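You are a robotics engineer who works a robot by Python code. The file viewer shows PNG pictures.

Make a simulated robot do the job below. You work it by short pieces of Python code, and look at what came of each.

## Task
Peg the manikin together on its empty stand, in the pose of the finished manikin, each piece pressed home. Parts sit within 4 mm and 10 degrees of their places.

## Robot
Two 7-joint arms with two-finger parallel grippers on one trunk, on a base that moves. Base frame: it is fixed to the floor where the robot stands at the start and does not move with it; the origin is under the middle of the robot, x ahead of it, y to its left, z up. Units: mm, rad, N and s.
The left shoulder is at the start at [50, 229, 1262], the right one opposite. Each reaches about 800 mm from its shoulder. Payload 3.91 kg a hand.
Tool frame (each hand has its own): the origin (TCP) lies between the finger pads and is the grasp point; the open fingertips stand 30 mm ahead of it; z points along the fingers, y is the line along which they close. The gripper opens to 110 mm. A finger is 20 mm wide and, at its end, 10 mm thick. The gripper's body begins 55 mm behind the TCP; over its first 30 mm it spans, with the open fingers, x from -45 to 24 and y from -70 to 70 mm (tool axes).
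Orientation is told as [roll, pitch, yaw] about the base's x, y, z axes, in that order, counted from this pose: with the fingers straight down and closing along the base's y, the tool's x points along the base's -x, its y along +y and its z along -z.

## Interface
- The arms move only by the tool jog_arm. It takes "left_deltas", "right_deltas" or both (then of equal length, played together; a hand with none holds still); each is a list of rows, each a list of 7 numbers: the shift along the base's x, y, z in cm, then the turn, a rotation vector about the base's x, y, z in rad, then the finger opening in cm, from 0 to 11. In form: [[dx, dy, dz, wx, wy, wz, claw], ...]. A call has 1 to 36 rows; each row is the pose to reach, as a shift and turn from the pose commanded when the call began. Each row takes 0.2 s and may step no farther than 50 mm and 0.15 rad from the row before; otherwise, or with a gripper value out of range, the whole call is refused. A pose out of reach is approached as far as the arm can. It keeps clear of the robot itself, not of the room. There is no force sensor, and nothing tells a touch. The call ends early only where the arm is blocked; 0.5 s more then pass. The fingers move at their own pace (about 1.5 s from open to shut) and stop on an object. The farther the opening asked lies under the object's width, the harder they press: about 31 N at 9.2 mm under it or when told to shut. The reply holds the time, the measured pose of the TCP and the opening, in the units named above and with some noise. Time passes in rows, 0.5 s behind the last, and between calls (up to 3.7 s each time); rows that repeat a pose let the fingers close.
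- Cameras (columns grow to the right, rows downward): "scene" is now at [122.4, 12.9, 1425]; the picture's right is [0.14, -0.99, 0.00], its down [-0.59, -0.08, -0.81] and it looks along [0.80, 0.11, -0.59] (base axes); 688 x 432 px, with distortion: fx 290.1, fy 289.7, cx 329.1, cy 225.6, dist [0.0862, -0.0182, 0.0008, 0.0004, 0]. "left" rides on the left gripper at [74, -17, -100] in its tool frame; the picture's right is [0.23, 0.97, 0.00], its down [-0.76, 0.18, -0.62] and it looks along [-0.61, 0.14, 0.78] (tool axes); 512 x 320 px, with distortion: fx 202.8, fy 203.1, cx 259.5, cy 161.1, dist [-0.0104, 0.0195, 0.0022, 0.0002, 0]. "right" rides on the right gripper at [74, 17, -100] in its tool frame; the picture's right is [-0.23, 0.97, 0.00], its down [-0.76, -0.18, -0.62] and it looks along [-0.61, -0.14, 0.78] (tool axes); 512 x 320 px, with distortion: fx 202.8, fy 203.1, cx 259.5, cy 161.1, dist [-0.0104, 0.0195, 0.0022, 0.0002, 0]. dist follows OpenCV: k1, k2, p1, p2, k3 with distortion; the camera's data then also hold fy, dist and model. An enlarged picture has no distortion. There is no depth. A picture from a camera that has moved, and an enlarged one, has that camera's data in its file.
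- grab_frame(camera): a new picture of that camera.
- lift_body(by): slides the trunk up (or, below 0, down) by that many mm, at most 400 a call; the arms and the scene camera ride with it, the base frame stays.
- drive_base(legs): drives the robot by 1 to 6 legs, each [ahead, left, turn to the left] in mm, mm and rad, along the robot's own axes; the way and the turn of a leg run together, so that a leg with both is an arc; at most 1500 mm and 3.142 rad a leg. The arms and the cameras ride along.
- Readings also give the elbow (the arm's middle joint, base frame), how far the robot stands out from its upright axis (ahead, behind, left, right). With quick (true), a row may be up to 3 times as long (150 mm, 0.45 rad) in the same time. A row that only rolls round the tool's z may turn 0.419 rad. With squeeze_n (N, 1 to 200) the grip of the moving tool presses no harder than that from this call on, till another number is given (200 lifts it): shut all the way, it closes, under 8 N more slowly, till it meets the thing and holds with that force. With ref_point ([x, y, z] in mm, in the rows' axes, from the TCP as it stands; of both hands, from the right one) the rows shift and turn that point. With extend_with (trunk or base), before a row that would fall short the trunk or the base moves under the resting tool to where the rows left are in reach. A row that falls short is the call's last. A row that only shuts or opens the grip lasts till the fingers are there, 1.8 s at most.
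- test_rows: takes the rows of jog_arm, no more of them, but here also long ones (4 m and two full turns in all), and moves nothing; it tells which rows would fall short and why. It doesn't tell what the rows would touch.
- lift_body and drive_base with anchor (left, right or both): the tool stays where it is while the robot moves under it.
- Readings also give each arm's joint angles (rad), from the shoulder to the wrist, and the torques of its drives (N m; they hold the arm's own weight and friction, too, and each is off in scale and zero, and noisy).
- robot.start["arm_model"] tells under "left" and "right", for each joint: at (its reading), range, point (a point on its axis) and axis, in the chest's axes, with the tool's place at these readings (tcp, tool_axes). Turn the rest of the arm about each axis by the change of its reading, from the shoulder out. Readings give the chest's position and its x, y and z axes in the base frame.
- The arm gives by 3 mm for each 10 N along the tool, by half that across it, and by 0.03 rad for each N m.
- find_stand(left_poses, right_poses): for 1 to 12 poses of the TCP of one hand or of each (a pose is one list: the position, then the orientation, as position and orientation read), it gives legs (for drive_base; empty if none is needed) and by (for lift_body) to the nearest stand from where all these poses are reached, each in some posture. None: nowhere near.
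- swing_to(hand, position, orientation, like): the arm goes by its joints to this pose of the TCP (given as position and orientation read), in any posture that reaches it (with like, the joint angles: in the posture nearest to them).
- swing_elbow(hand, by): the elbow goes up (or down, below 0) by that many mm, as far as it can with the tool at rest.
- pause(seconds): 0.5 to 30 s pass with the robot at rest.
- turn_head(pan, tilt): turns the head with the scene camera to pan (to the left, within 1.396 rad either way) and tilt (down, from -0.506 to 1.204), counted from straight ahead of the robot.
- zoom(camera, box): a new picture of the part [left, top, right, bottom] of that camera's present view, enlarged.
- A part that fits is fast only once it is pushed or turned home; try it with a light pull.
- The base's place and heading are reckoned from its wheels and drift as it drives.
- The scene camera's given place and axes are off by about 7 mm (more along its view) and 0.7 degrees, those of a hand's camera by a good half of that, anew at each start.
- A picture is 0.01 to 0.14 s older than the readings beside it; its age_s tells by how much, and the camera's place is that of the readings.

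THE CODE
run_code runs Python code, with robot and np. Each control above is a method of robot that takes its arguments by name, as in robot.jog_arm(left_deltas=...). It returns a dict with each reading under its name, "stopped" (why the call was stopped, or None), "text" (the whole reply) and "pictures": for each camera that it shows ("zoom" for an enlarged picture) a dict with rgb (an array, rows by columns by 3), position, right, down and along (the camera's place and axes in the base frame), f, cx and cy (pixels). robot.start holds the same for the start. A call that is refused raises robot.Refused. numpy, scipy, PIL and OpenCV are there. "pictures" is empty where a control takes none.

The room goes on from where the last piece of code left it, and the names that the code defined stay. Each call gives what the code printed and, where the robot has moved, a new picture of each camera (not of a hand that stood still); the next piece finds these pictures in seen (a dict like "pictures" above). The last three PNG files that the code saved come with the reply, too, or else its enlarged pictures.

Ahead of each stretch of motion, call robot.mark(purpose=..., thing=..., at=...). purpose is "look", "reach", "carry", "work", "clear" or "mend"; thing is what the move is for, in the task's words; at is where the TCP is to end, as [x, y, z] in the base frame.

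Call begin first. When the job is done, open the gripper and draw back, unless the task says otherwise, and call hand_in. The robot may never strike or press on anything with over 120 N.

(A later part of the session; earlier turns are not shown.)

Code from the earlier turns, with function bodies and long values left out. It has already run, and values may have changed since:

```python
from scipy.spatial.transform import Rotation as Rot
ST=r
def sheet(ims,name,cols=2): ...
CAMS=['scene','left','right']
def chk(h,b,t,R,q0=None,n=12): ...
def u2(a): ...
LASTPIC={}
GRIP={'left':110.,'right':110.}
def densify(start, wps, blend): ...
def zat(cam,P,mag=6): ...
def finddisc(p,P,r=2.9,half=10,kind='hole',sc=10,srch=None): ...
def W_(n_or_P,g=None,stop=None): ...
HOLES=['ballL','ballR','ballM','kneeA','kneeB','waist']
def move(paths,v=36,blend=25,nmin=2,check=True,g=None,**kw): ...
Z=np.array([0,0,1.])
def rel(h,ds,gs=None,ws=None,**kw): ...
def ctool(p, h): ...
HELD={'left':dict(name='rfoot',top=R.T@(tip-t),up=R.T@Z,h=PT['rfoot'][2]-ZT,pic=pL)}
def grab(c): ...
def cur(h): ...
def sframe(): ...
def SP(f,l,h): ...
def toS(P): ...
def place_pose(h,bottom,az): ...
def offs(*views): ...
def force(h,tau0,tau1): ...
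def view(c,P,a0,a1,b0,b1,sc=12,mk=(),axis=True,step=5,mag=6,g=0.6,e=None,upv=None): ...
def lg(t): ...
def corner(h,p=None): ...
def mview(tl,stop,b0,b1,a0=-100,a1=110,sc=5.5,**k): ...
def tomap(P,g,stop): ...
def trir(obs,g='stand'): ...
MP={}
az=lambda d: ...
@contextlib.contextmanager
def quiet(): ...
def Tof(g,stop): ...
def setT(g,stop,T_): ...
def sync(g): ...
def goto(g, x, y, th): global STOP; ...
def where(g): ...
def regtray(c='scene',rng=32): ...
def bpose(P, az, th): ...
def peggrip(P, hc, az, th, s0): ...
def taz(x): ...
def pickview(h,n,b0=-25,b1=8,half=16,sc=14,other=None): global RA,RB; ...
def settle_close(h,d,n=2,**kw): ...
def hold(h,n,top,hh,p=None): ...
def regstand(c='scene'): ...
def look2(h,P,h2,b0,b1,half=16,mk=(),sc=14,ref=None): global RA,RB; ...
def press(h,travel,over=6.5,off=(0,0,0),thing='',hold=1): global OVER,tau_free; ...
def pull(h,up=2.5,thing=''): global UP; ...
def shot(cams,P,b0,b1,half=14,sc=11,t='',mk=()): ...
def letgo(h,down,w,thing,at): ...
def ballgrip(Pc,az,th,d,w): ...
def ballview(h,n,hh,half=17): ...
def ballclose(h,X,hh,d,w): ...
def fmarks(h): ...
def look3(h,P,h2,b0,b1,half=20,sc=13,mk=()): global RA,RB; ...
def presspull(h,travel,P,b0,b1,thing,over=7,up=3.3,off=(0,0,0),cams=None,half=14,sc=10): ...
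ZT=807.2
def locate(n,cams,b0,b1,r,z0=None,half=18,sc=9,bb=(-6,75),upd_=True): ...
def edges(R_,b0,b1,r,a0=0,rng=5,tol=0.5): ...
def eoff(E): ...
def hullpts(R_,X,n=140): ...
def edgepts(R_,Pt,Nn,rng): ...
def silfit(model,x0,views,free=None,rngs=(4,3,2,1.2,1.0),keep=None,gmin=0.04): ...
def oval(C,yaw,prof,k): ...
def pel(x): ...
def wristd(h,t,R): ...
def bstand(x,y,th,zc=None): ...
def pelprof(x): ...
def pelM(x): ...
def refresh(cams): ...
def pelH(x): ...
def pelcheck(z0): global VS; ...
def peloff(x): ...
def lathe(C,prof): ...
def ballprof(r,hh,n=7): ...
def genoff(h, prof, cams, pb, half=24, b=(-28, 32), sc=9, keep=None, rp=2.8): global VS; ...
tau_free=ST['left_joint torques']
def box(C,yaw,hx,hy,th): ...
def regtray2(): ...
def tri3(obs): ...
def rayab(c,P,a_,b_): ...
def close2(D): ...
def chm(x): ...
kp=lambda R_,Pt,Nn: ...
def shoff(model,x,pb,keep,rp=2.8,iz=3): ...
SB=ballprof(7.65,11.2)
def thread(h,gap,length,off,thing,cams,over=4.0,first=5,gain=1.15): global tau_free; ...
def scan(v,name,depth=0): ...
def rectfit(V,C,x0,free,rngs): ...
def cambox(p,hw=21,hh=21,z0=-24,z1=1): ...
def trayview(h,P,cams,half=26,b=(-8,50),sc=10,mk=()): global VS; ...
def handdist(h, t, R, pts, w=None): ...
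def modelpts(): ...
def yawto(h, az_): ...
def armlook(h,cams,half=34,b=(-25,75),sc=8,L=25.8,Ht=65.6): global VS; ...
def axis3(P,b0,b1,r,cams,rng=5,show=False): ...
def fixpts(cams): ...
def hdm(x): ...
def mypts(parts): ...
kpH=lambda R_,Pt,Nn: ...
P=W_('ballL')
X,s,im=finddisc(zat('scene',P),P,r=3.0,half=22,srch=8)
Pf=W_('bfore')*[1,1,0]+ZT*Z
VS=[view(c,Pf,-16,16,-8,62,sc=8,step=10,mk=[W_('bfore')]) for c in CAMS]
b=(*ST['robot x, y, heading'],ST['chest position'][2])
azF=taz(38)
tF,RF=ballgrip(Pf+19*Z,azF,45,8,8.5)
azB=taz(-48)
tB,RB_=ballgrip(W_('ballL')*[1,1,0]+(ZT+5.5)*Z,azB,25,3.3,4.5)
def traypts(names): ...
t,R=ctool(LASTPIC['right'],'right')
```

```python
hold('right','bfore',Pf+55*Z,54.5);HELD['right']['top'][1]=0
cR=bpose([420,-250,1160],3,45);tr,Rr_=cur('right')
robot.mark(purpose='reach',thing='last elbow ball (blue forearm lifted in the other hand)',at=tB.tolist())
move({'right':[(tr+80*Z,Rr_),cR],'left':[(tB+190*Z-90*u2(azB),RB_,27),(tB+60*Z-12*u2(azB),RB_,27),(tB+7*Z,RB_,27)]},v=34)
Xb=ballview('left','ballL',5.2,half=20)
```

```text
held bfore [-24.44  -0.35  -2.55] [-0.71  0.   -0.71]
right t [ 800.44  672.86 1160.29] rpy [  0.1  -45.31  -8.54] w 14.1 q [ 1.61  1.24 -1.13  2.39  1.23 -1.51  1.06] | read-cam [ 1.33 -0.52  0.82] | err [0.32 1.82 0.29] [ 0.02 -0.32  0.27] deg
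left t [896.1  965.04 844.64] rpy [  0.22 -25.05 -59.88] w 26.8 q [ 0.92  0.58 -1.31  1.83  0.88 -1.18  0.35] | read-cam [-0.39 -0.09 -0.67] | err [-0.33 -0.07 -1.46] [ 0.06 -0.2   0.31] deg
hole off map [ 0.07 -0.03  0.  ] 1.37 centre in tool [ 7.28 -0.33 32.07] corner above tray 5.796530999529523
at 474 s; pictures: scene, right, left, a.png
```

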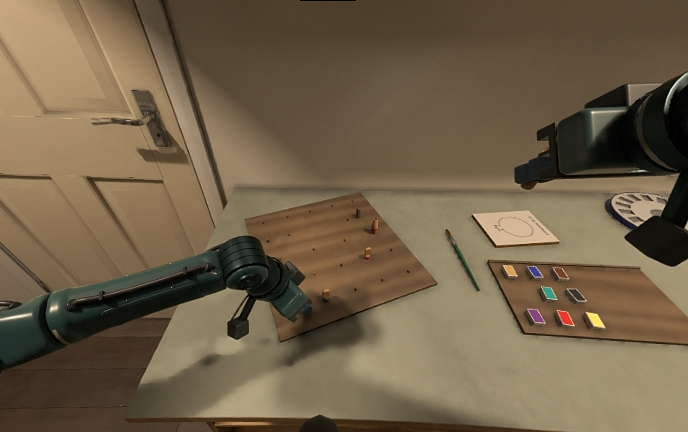

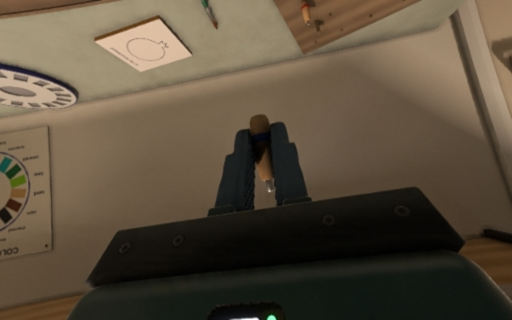

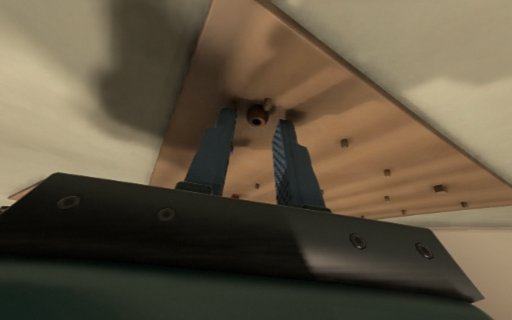

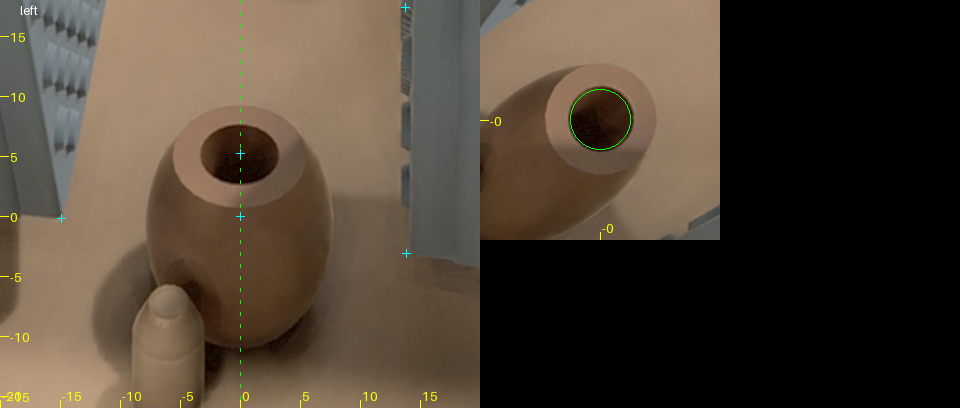

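```python
t,R=ctool(LASTPIC['left'],'left')
close2({'left':R@[0,-0.3,0]-5.0*Z+0.2*u2(azB)})
grab('left')
t,R=ctool(LASTPIC['left'],'left');X,s,im=finddisc(zat('left',Xb),Xb,r=3.1,half=12);print(X-Xb,s,R.T@(X-5.2*Z-t),corner('left')[2]-ZT)
V1=view('left',X-5.2*Z,-20,20,-16,18,sc=12,mk=[X]+fmarks('left'))
V2=view('scene',X-5.2*Z,-20,20,-16,18,sc=12,mk=[X]+fmarks('left'))
sheet([V1.im,V2.im],'a.png')
```

```text
left t [896.16 965.41 840.31] rpy [  0.07 -25.09 -59.89] w 14.3 q [ 0.91  0.58 -1.31  1.82  0.87 -1.16  0.35] | read-cam [-1.31  0.38 -0.23]
[ 1.31 -2.27  0.  ] 1.1447664 [ 3.16  0.07 29.48] 1.7032049128791868
at 476 s; pictures: scene, left, a.png
```

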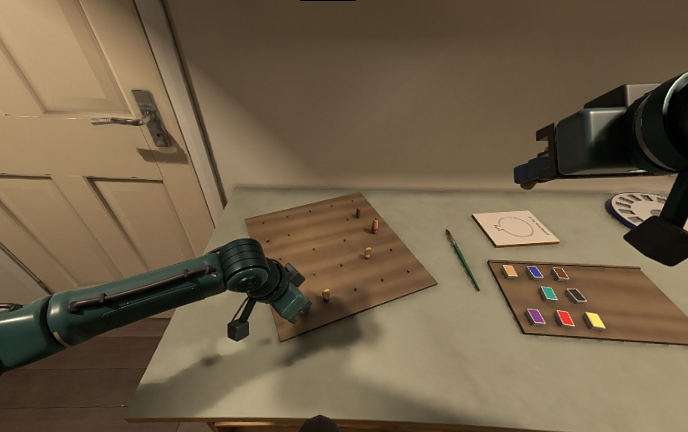

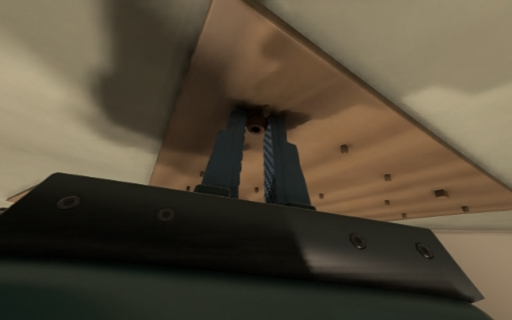

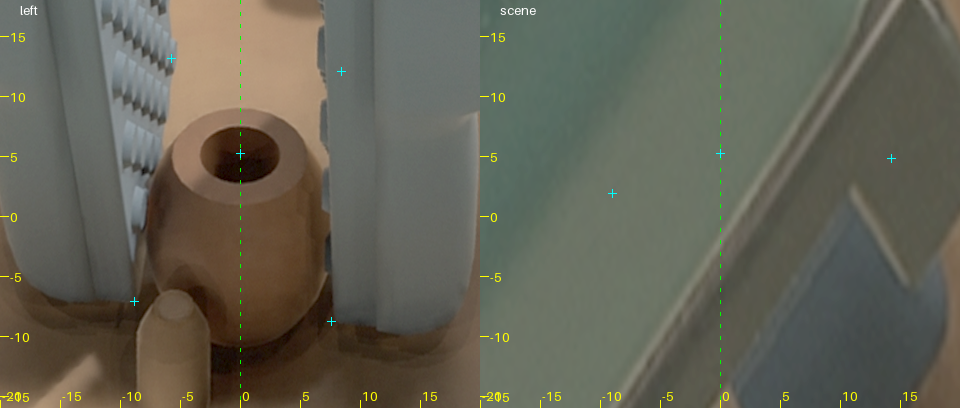

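```python
hold('left','ballL',X-2.4*u2(azB)+1.6*Z,11.0);HELD['left']['top'][1]=0
HOLES.remove('ballL')
robot.mark(purpose='carry',thing='elbow ball and blue forearm to the stand',at=SP(0,-88,330).tolist())
cL=bpose([420,190,1170],-25,25);tl,Rl=cur('left')
move({'left':[(tl+70*Z,Rl),cL]},v=36)
goto('stand',330,210,-0.06)
regstand()
o,a=sframe();refresh(CAMS)
VS=[view(c,SP(0,-10,300),-95,95,-45,45,sc=3.3,step=10,mk=[SP(0,-87.7,305.1),SP(0,63.8,329.4)]) for c in CAMS]
sheet([V.im for V in VS],'a.png',cols=3)
```

```text
held ballL [ 2.45  0.09 22.31] [-0.42  0.   -0.91]
left t [ 888.66 1102.6  1169.92] rpy [ -0.1  -25.14 -37.03] w 14.4 q [ 1.51  0.9  -0.92  2.11  1.55 -1.78  0.71] | read-cam [-1.33  0.19  1.16] | err [-1.02  0.78 -0.08] [-0.16 -0.06 -0.32] deg
base [213.0, 214.7, -0.3] dt 7.5
drift [-163.07 -114.75] -12.045964561387276
dot gap 83.99103636102238 robot in map [330.83 221.29  -0.09]
at 487 s; pictures: scene, right, left, a.png
```

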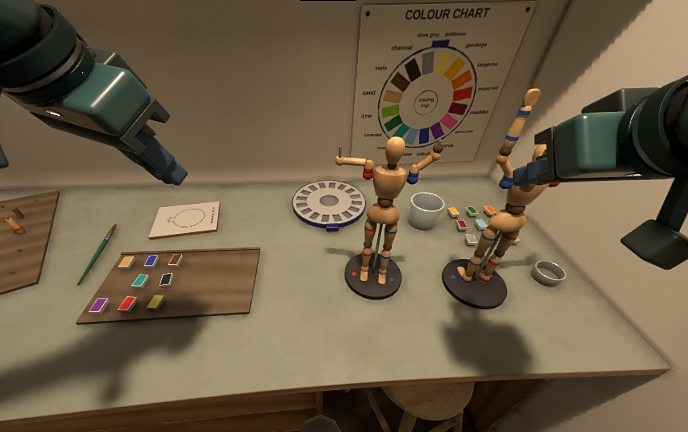

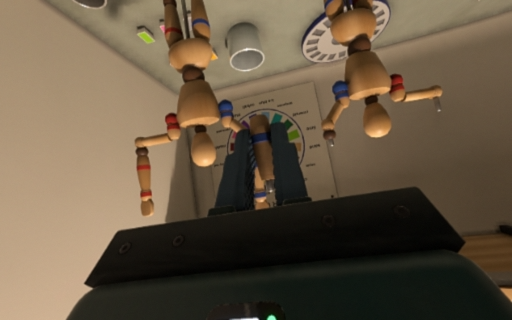

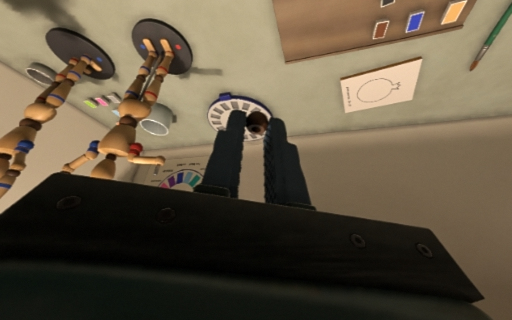

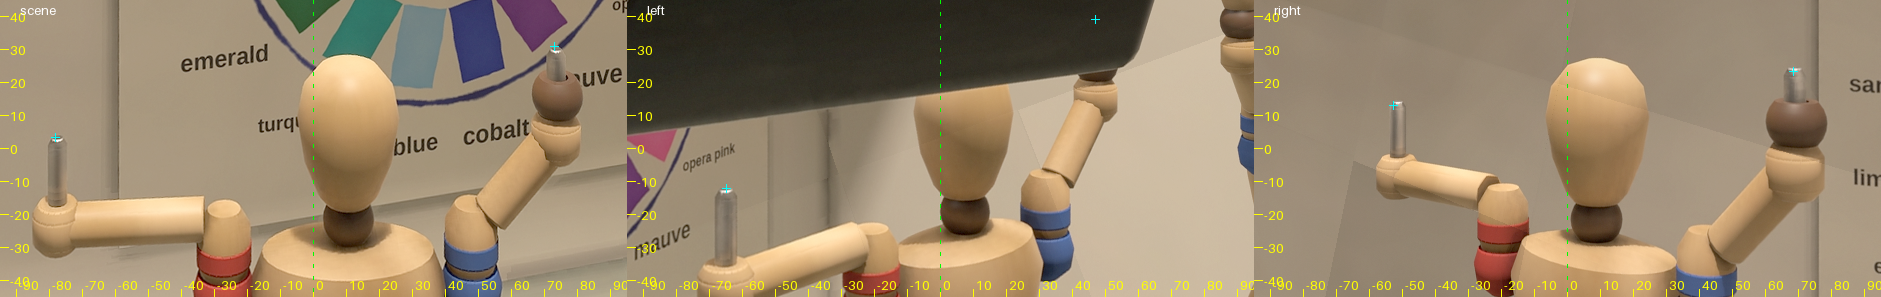

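```python
tip=axis3(SP(0,-87.7,305.1),-14,-4,2.8,CAMS,rng=3);print(toS(tip))
azs=a-180-35
t1,R1=place_pose('left',tip+6*Z,azs);print(handdist('left',t1-25*Z,R1,mypts(['barm','head']),27))
robot.mark(purpose='carry',thing='elbow ball onto the red elbow peg',at=(t1-25*Z).tolist())
move({'left':[(t1+16*Z-30*u2(azs),R1),(t1,R1)]},v=26)
off=genoff('left',SB,['left','right','scene'],(-14,-6),half=18,b=(-22,24),sc=12)
```

```text
scene (0.45, 2.8, 1.0)   left (-0.25, 2.85, 0.98)   right (1.5, 2.7, 0.84) res [0.21, -0.14, -0.14]
[ -1.39 -87.21 305.1 ]
('finger-', 38.7)
left t [ 745.08   27.6  1154.64] rpy [  0.2  -24.96 -62.68] w 14.4 q [ 1.59  0.17 -1.11  1.26  1.32 -1.6   0.25] | read-cam [0.63 2.   0.52] | err [-1.64  0.03  0.3 ] [ 0.16 -0.04  0.3 ] deg
held bottom rel tip [-1.58  0.14  6.28]
left part 1.27 z 6.4 peg (-0.15, 2.8, 1.84)
right part -0.55 z 8.1 peg (-0.25, 2.75, 0.94)
scene part 0.63 z 6.1 peg (-0.2, 2.85, 1.15)
off [-1.57 -0.27  0.  ] [0.02, 0.02, -0.03]
at 490 s; pictures: scene, left, a.png
```

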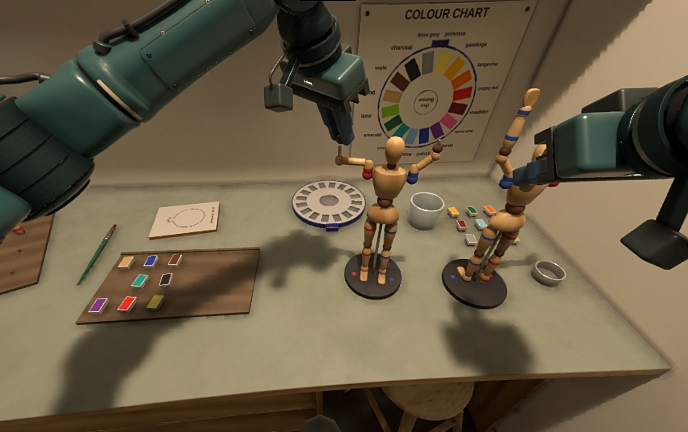

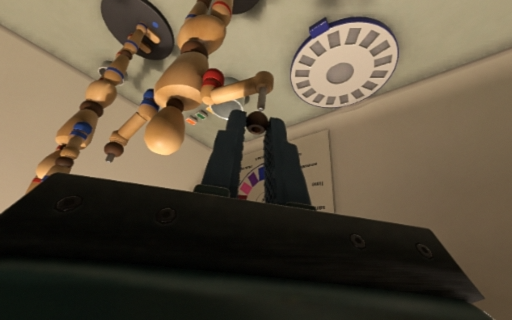

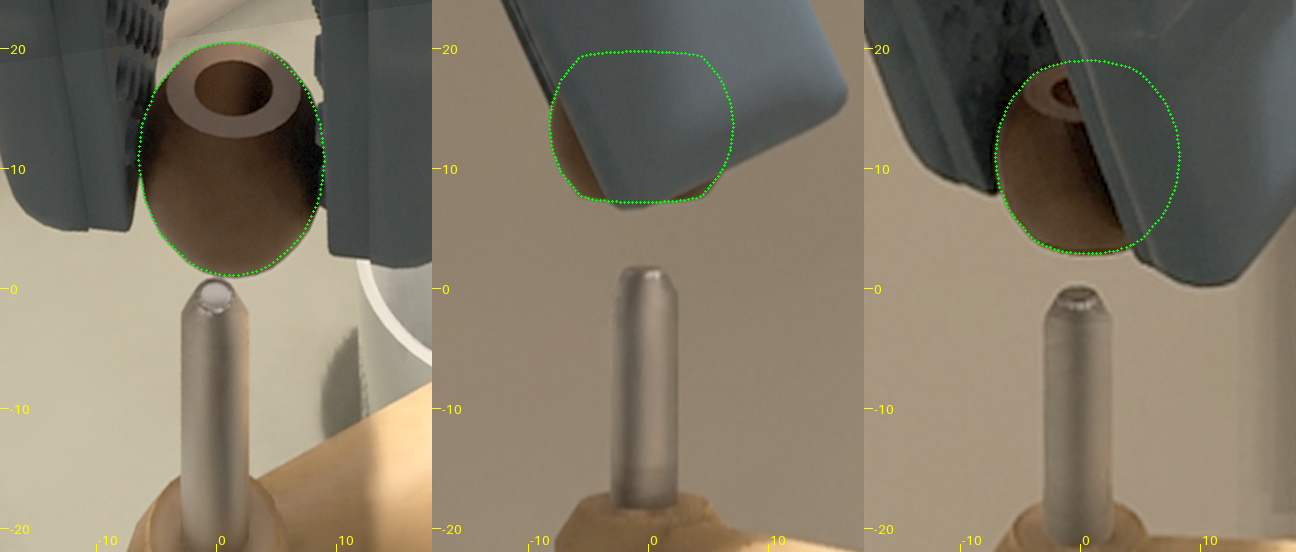

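```python
d=-off*0.75-4.0*Z
rel('left',[d*.6,d,d])
off=genoff('left',SB,['left','right','scene'],(-14,-6),half=18,b=(-22,24),sc=12)
```

```text
held bottom rel tip [-0.41 -1.08  3.1 ]
left part 0.96 z 3.2 peg (0.15, 2.85, 2.0)
right part 0.62 z 4.2 peg (-0.1, 2.8, 0.97)
scene part 0.78 z 2.1 peg (-0.2, 2.8, 1.01)
off [-0.36 -0.9   0.  ] [0.0, 0.0, -0.0]
at 490 s; pictures: scene, left, a.png
```

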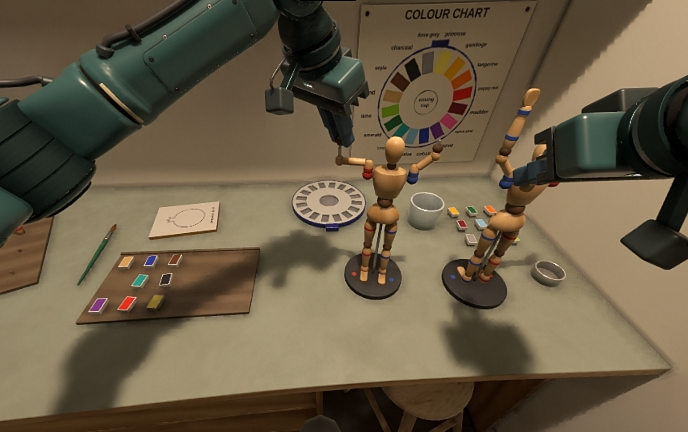

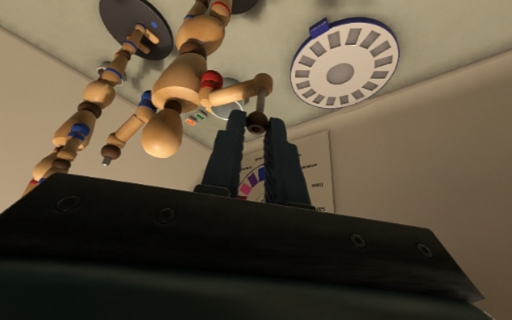

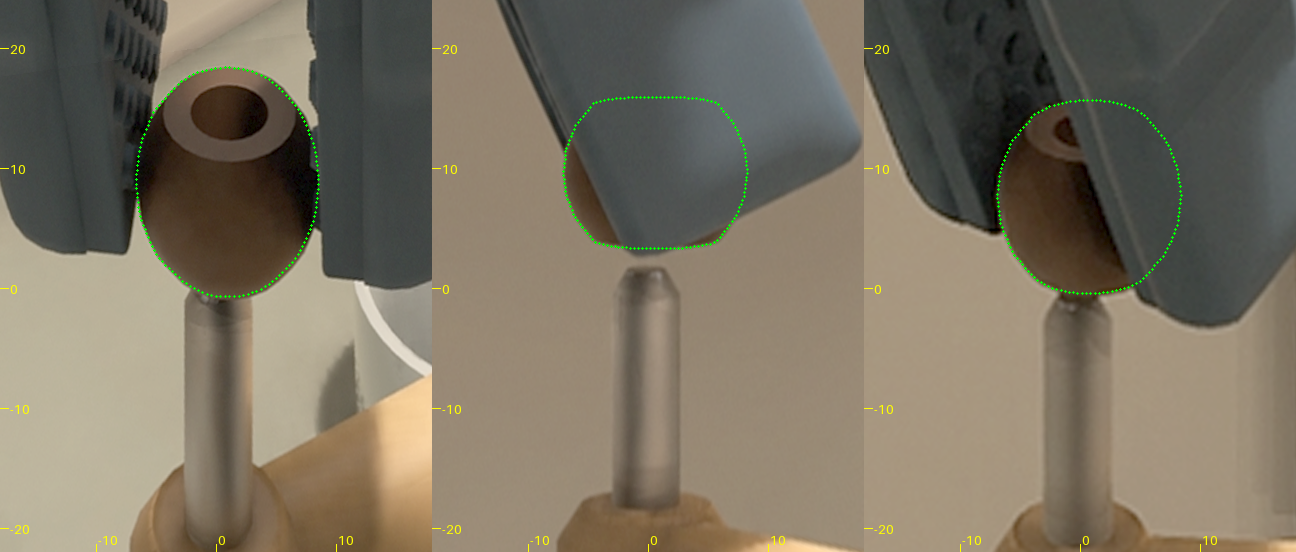

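```python
thread('left',2.6,19,off,'elbow ball threaded onto the red elbow peg',['left','right','scene'],over=2.2,gain=1.3)
```

```text
in [1.84 3.62 8.52]
in right held top, bottom in stand frame [ 93.34 158.17 368.38] [ 92.95 157.95 313.88]
in left held top, bottom in stand frame [ -1.86 -89.65 315.86] [ -1.91 -89.66 304.86]
at 491 s; pictures: scene, left, a.png
```

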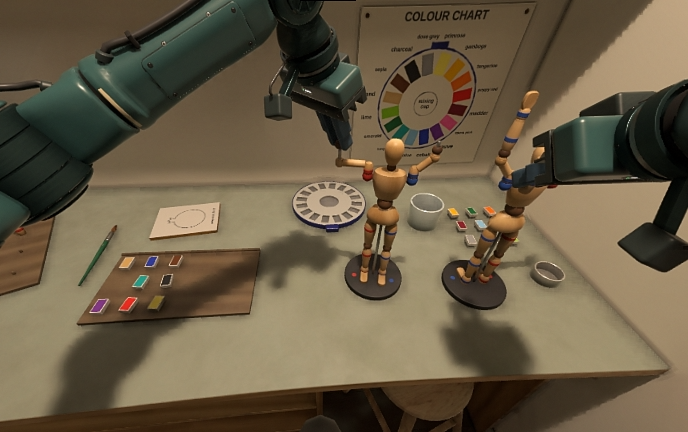

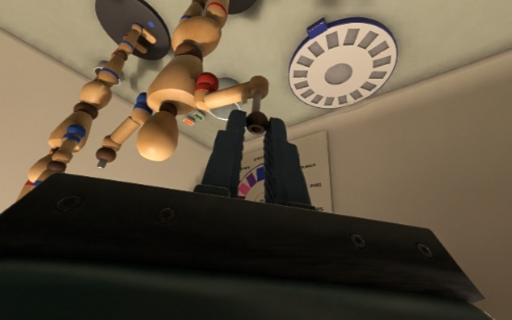

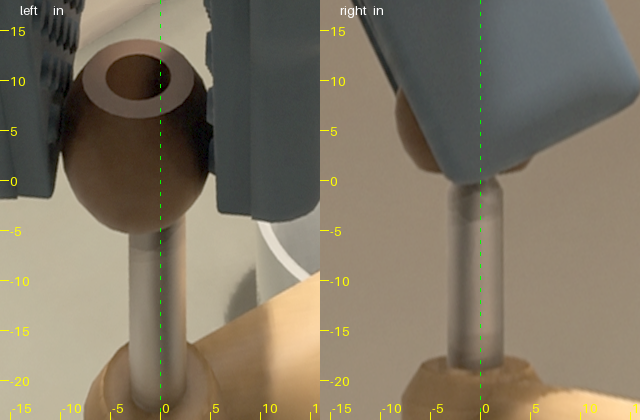

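```python
robot.mark(purpose='mend',thing='elbow ball re-centred over the red elbow peg',at=(cur('left')[0]+2*Z).tolist())
e_=VS[0].e
rel('left',[4*Z,6.5*Z+0.6*e_,7*Z+1.6*e_,7*Z+1.6*e_])
print(force('left',tau_free,ST['left_joint torques']))
off=genoff('left',SB,['left','right','scene'],(-14,-6),half=18,b=(-22,24),sc=12)
```

```text
[-0.77  0.65  0.64]
held bottom rel tip [0.37 0.25 1.78]
left part -0.39 z 1.9 peg (-0.45, 2.8, 1.89)
right part 0.24 z 3.3 peg (-0.1, 2.75, 0.94)
scene part -0.45 z 1.0 peg (-0.6, 2.85, 0.98)
off [ 0.15 -0.27  0.  ] [-0.04, -0.03, 0.06]
at 492 s; pictures: scene, a.png
```

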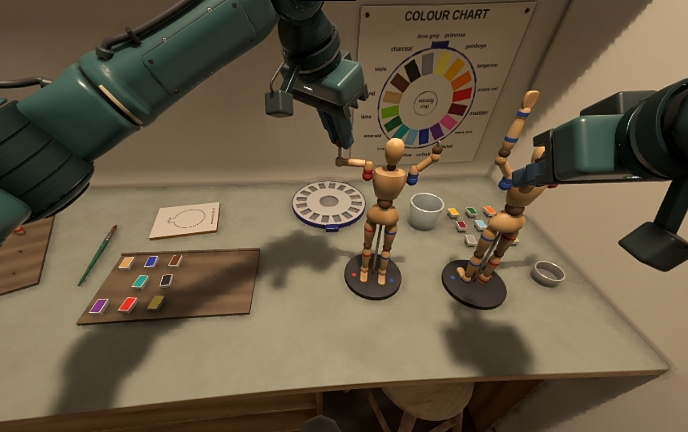

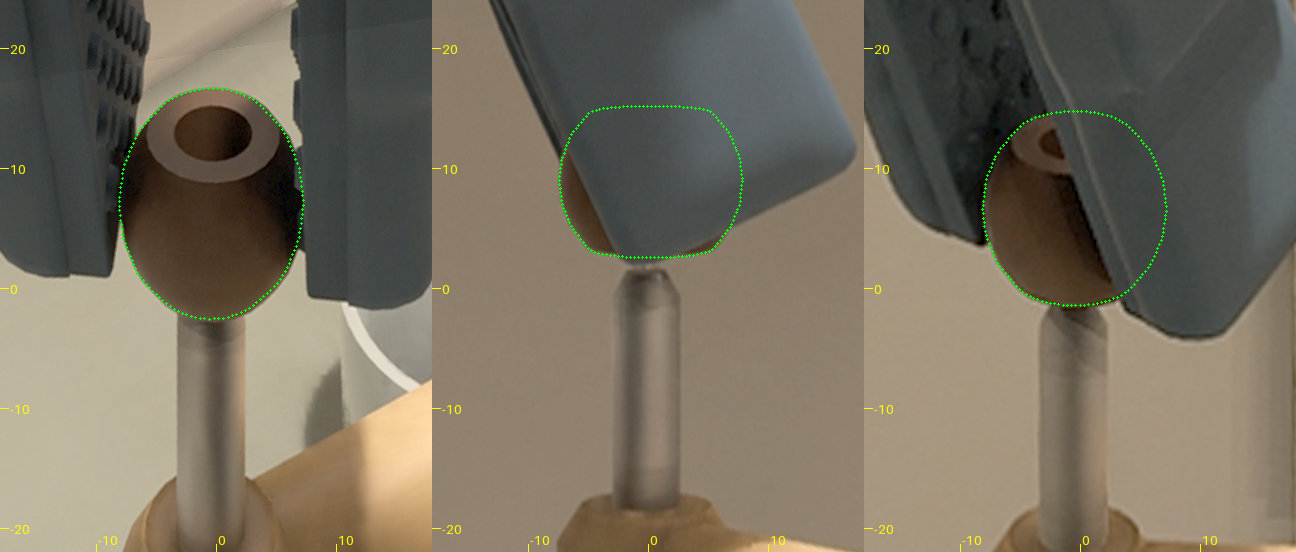

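```python
thread('left',1.9,19,np.zeros(3),'elbow ball threaded onto the red elbow peg',['left','right','scene'],over=2.2,first=4.5)
```

```text
in [ 0.38  0.55 -0.04]
in right held top, bottom in stand frame [ 92.7  158.65 368.19] [ 92.33 158.43 313.69]
in left held top, bottom in stand frame [ -1.68 -87.68 312.09] [ -1.65 -87.71 301.09]
down [0.08 2.51 3.33]
down right held top, bottom in stand frame [ 93.01 158.58 368.48] [ 92.62 158.36 313.99]
down left held top, bottom in stand frame [ -0.82 -87.4  296.32] [ -0.82 -87.42 285.32]
at 495 s; pictures: scene, left, a.png
```

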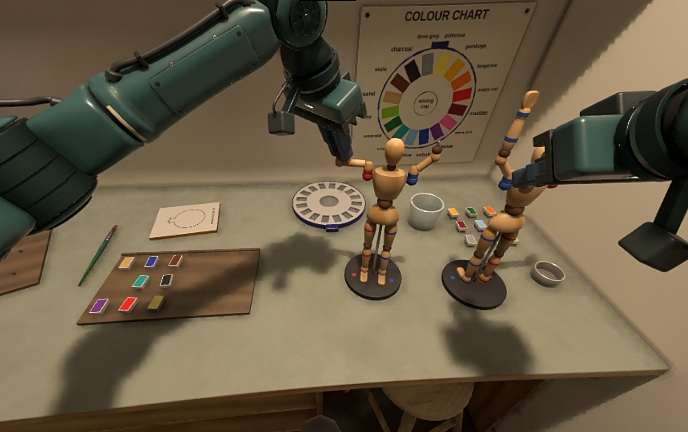

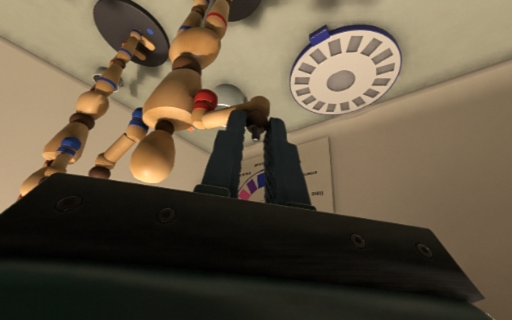

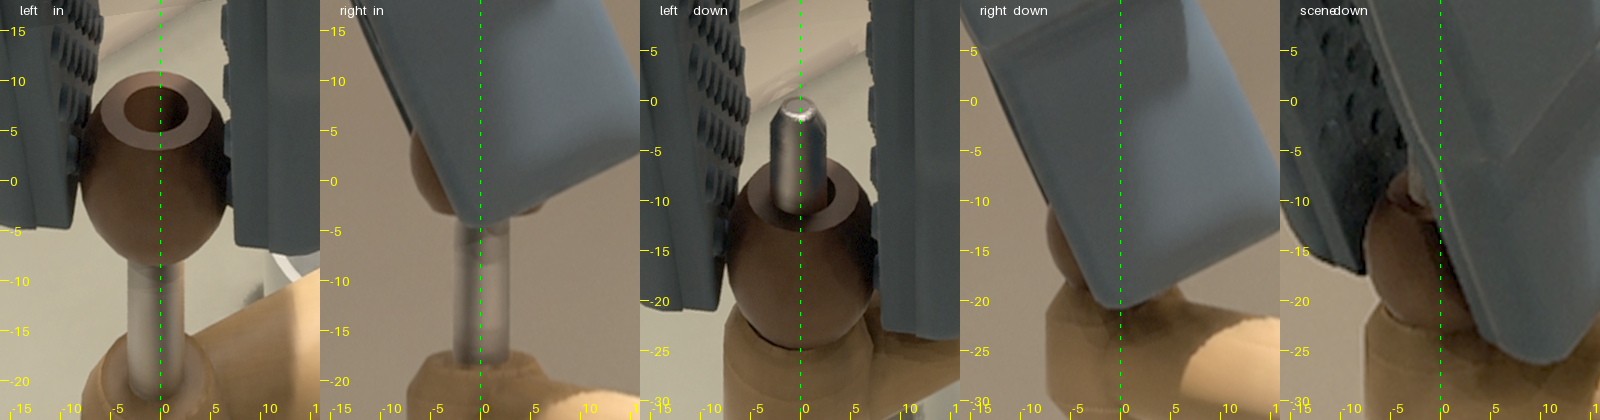

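```python
cL=bpose([440,170,1175],-35,42)
letgo('left',-2.8,27,'red elbow ball',cL[0])
t,R=cur('left')
move({'left':[(t+24*Z-14*u2(azs),R),(t+32*Z-60*u2(azs),R),(*cL,30)]},v=32)
refresh(CAMS)
tip=axis3(SP(0,63.8,329.4),-7,-3,2.8,CAMS,rng=3);print(toS(tip))
azs=a-180+12
t1,R1=place_pose('right',tip+6*Z,azs);print(handdist('right',t1-14*Z,R1,modelpts(),30),handdist('right',t1-14*Z,R1,mypts(['head']),30))
VS=[view(c,SP(0,-10,300),-95,95,-45,45,sc=3.3,step=10,mk=[SP(0,-87.7,305.1),tip]) for c in CAMS]
sheet([V.im for V in VS],'a.png',cols=3)
```

```text
left t [ 683.82  245.36 1173.42] rpy [  0.17 -42.09 -52.47] w 29.4 q [ 1.36  0.98 -0.82  2.2   1.41 -1.48  0.54] | read-cam [-2.03 -0.72  1.15] | err [ 0.33 -1.62 -1.58] [ 0.   -0.16 -0.17] deg
   scene (0.05, 3.05, 1.03)   left (-0.5, 2.8, 2.59)   right (0.5, 2.8, 0.61) res [-0.01, 0.01, 0.01]
[ -0.77  64.   329.4 ]
('rail', 33.9) ('finger+', 21.8)
at 498 s; pictures: scene, left, a.png
```

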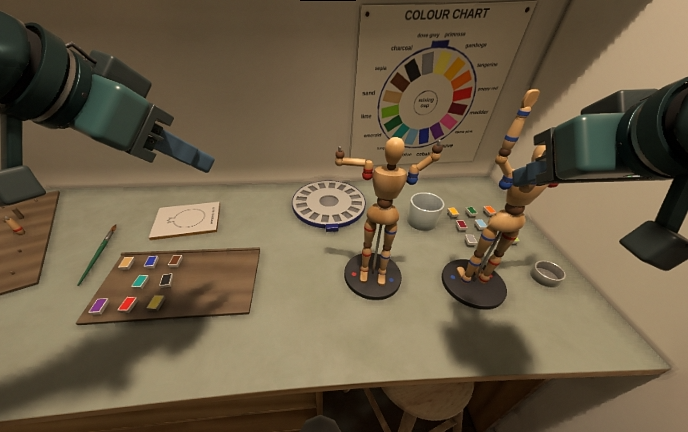

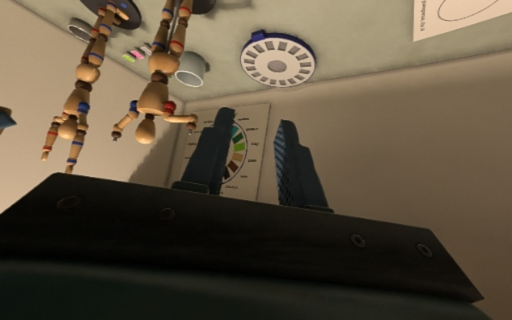

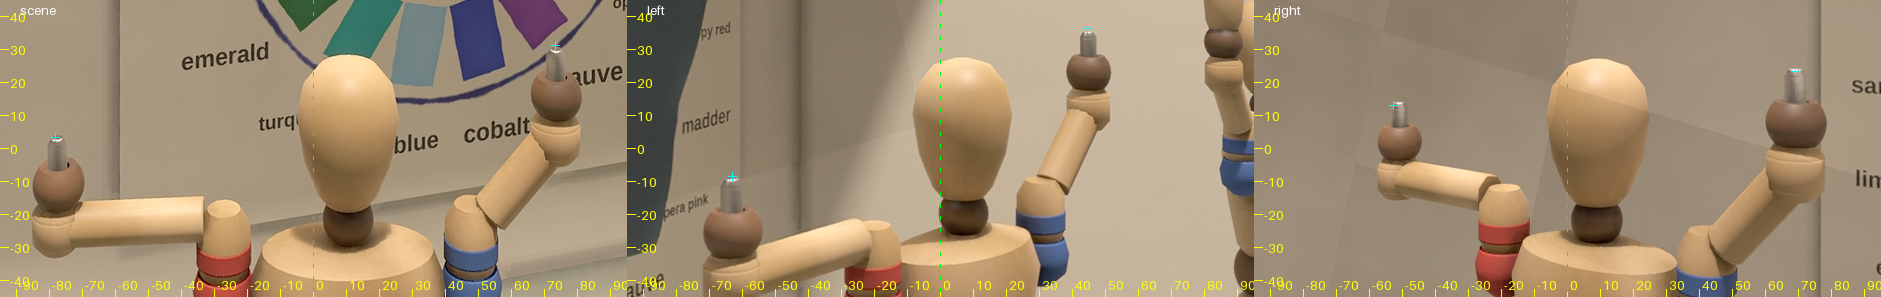

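```python
def pathclear(h,wps,pts,w=None):
    t0,R0_=cur(h);K,s=densify((t0,R0_,GRIP[h]),wps,25);q=np.linspace(0,s[-1],40);best=('',999)
    for x in q:
        k=np.array([np.interp(x,s,K[:,j]) for j in range(7)]);d=handdist(h,t0+k[:3],Rot.from_rotvec(k[3:6]).as_matrix()@R0_,pts,w or max(k[6],16))
        if d[1]<best[1]: best=d
    return best
wps=[(t1+14*Z-50*u2(azs),R1),(t1,R1)];pc=pathclear('right',wps,modelpts());print(pc);assert pc[1]>20
robot.mark(purpose='carry',thing='blue forearm onto the blue elbow peg',at=(t1-14*Z).tolist())
move({'right':wps},v=20)
FP=[(0,5.6),(2.5,7.2),(14,8.15),(20.5,8.15),(42,6.0),(46.2,5.1)]
kpF=lambda R_,Pt,Nn:Pt[:,1]<20
off=genoff('right',FP,['right','left','scene'],(-7.5,-4),half=18,b=(-22,64),sc=9,keep=kpF)
```

```text
('rail', 41.6)
right t [ 662.78 -107.13 1180.92] rpy [  0.14 -45.01 -15.6 ] w 14.1 q [ 1.63  0.78 -1.21  1.97  1.06 -1.57  1.06] | read-cam [ 1.24 -0.15 -1.45] | err [-1.03  0.82 -0.93] [ 0.02 -0.17  0.39] deg
held bottom rel tip [-0.9   0.94  5.12]
right part -0.45 z 5.2 peg (-0.25, 2.95, 2.49)
left part 1.23 z 5.9 peg (0.3, 2.7, 3.0)
scene part 0.34 z 4.5 peg (-1.8, 3.0, 1.04)
off [-1.32 -0.19  0.  ] [0.88, 0.4, -1.14]
at 501 s; pictures: scene, right, a.png
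```

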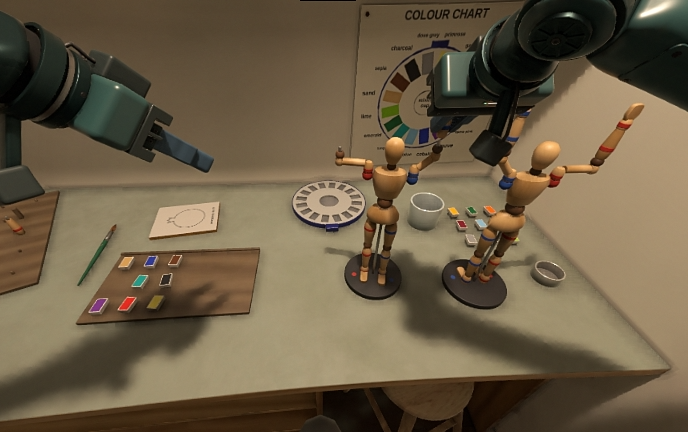

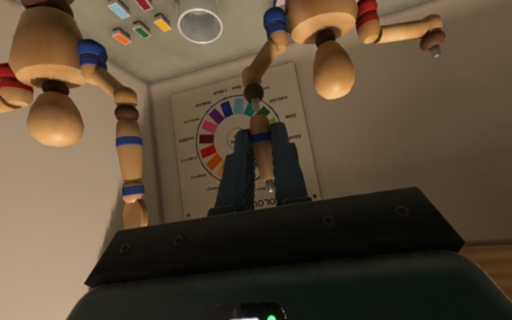

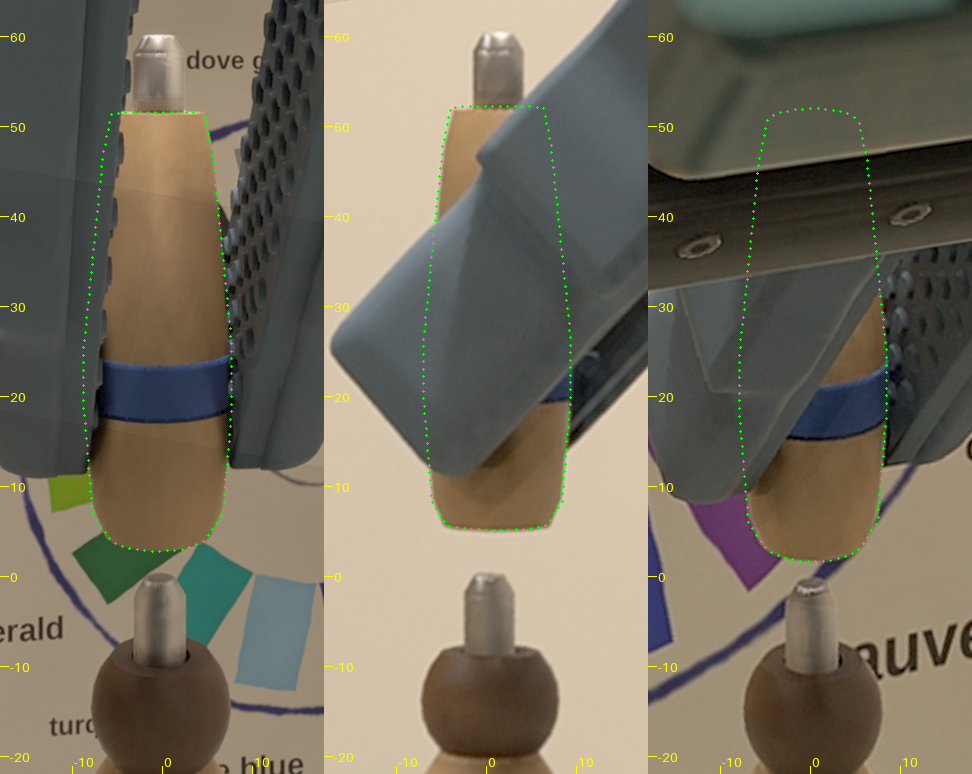

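```python
off=offs((VS[0],-0.2),(VS[1],0.93),(VS[2],0.2));print(off)
d=-off*0.7-3.6*Z
rel('right',[d*.6,d,d])
off=genoff('right',FP,['right','left'],(-7.5,-4),half=18,b=(-22,64),sc=9,keep=kpF)
```

```text
[-1.06  0.64  0.  ]
held bottom rel tip [ 0.39 -0.07  2.33]
right part 0.01 z 2.5 peg (-0.35, 2.9, 2.67)
left part 0.35 z 2.7 peg (0.2, 2.7, 2.98)
off [-0.1  -0.35  0.  ] [-0.0, -0.0]
at 501 s; pictures: scene, right, a.png
```

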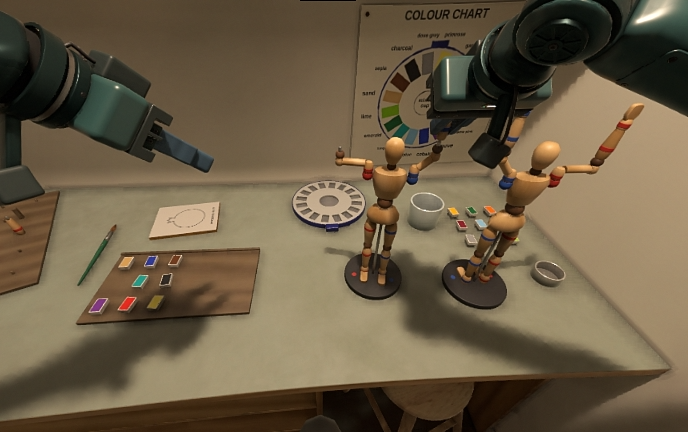

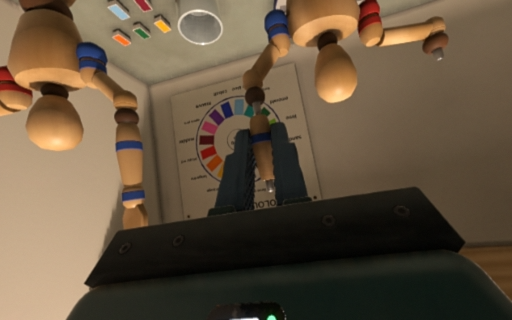

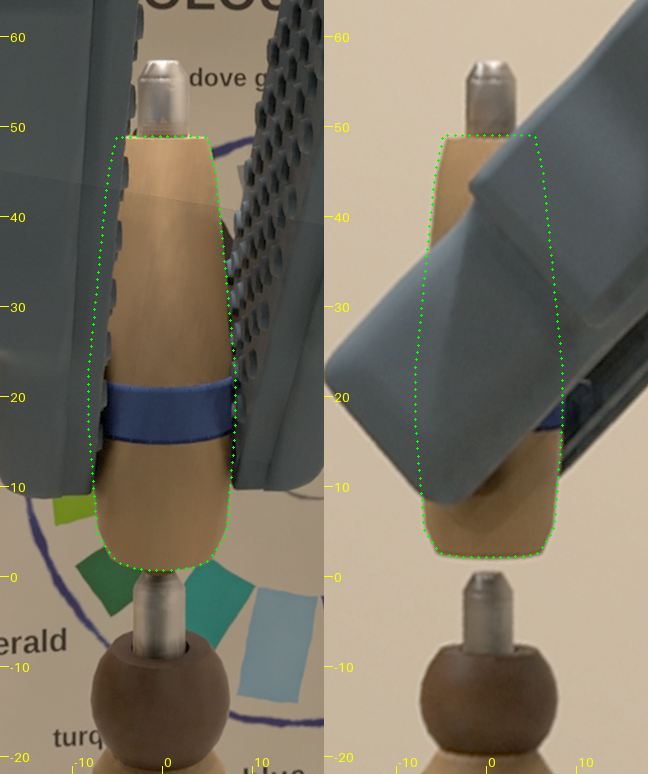

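```python
presspull('right',10.6,tip,-26,50,'blue forearm',over=6,up=2.6,off=off*0.6,cams=['left','right'],half=20,sc=9)
```

```text
pressed F [-2.59 -1.36  9.95]
pressed right held top, bottom in stand frame [ -0.35  63.75 375.05] [ -1.02  63.46 320.56]
pulled F [-2.28 -0.24 -3.78]
pulled right held top, bottom in stand frame [ -1.35  62.45 376.65] [ -1.13  62.56 322.15]
at 504 s; pictures: scene, right, a.png
```

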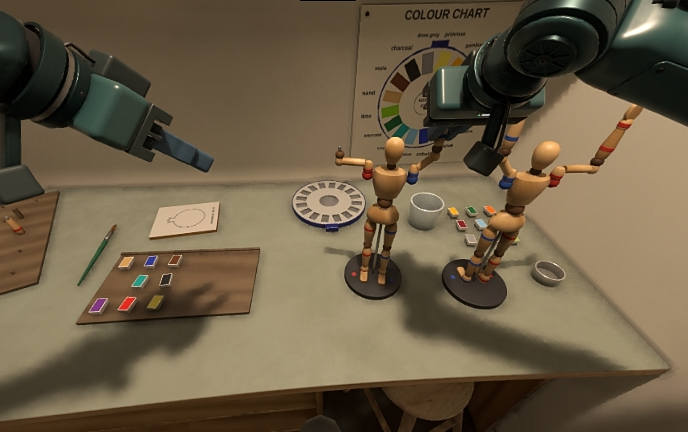

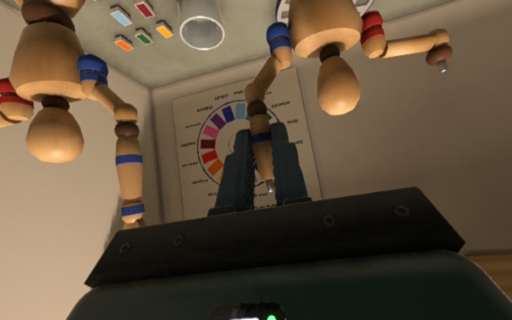

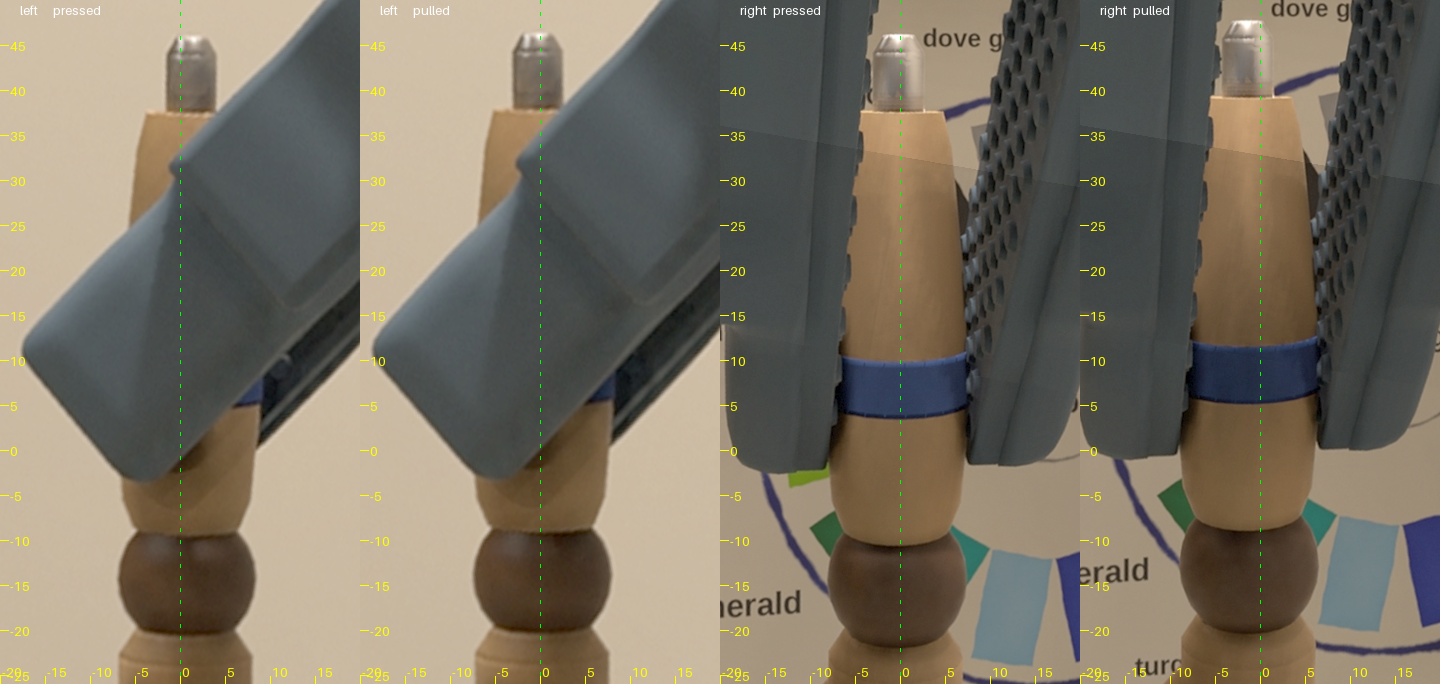

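```python
cR=bpose([410,-200,1170],15,45)
letgo('right',2.8,30,'blue forearm',cR[0])
t,R=cur('right')
wps=[(t+8*Z-48*u2(azs),R),cR];print(pathclear('right',wps,modelpts()))
move({'right':wps},v=30)
refresh(CAMS)
tipB=axis3(SP(0,64,375.7),-7,-3,2.8,['scene','left'],rng=3);print(toS(tipB))
ims=[view(c,SP(0,64,375.7),-25,25,-75,35,sc=6,step=10,mk=[tipB]).im for c in CAMS]
for n in('wrB','wrR'):
    ims+=[view(c,W_(MP[n],'stand'),-25,25,-75,35,sc=6,step=10,mk=[W_(MP[n],'stand')]).im for c in CAMS]
sheet(ims,'a.png',cols=6)
```

```text
('rail', 34.5)
right t [ 543.67  -99.6  1168.3 ] rpy [ -0.04 -45.41  -2.43] w 30.1 q [ 1.58  1.15 -1.07  2.4   1.29 -1.47  0.97] | read-cam [0.46 0.41 0.01] | err [-1.19 -1.31 -1.7 ] [-0.05 -0.4  -0.16] deg
   scene (0.15, 2.85, 3.64)   left (-0.1, 2.75, 2.61) res [0.0, 0.0]
[ -0.29  64.22 375.7 ]
at 506 s; pictures: scene, right, a.png
```

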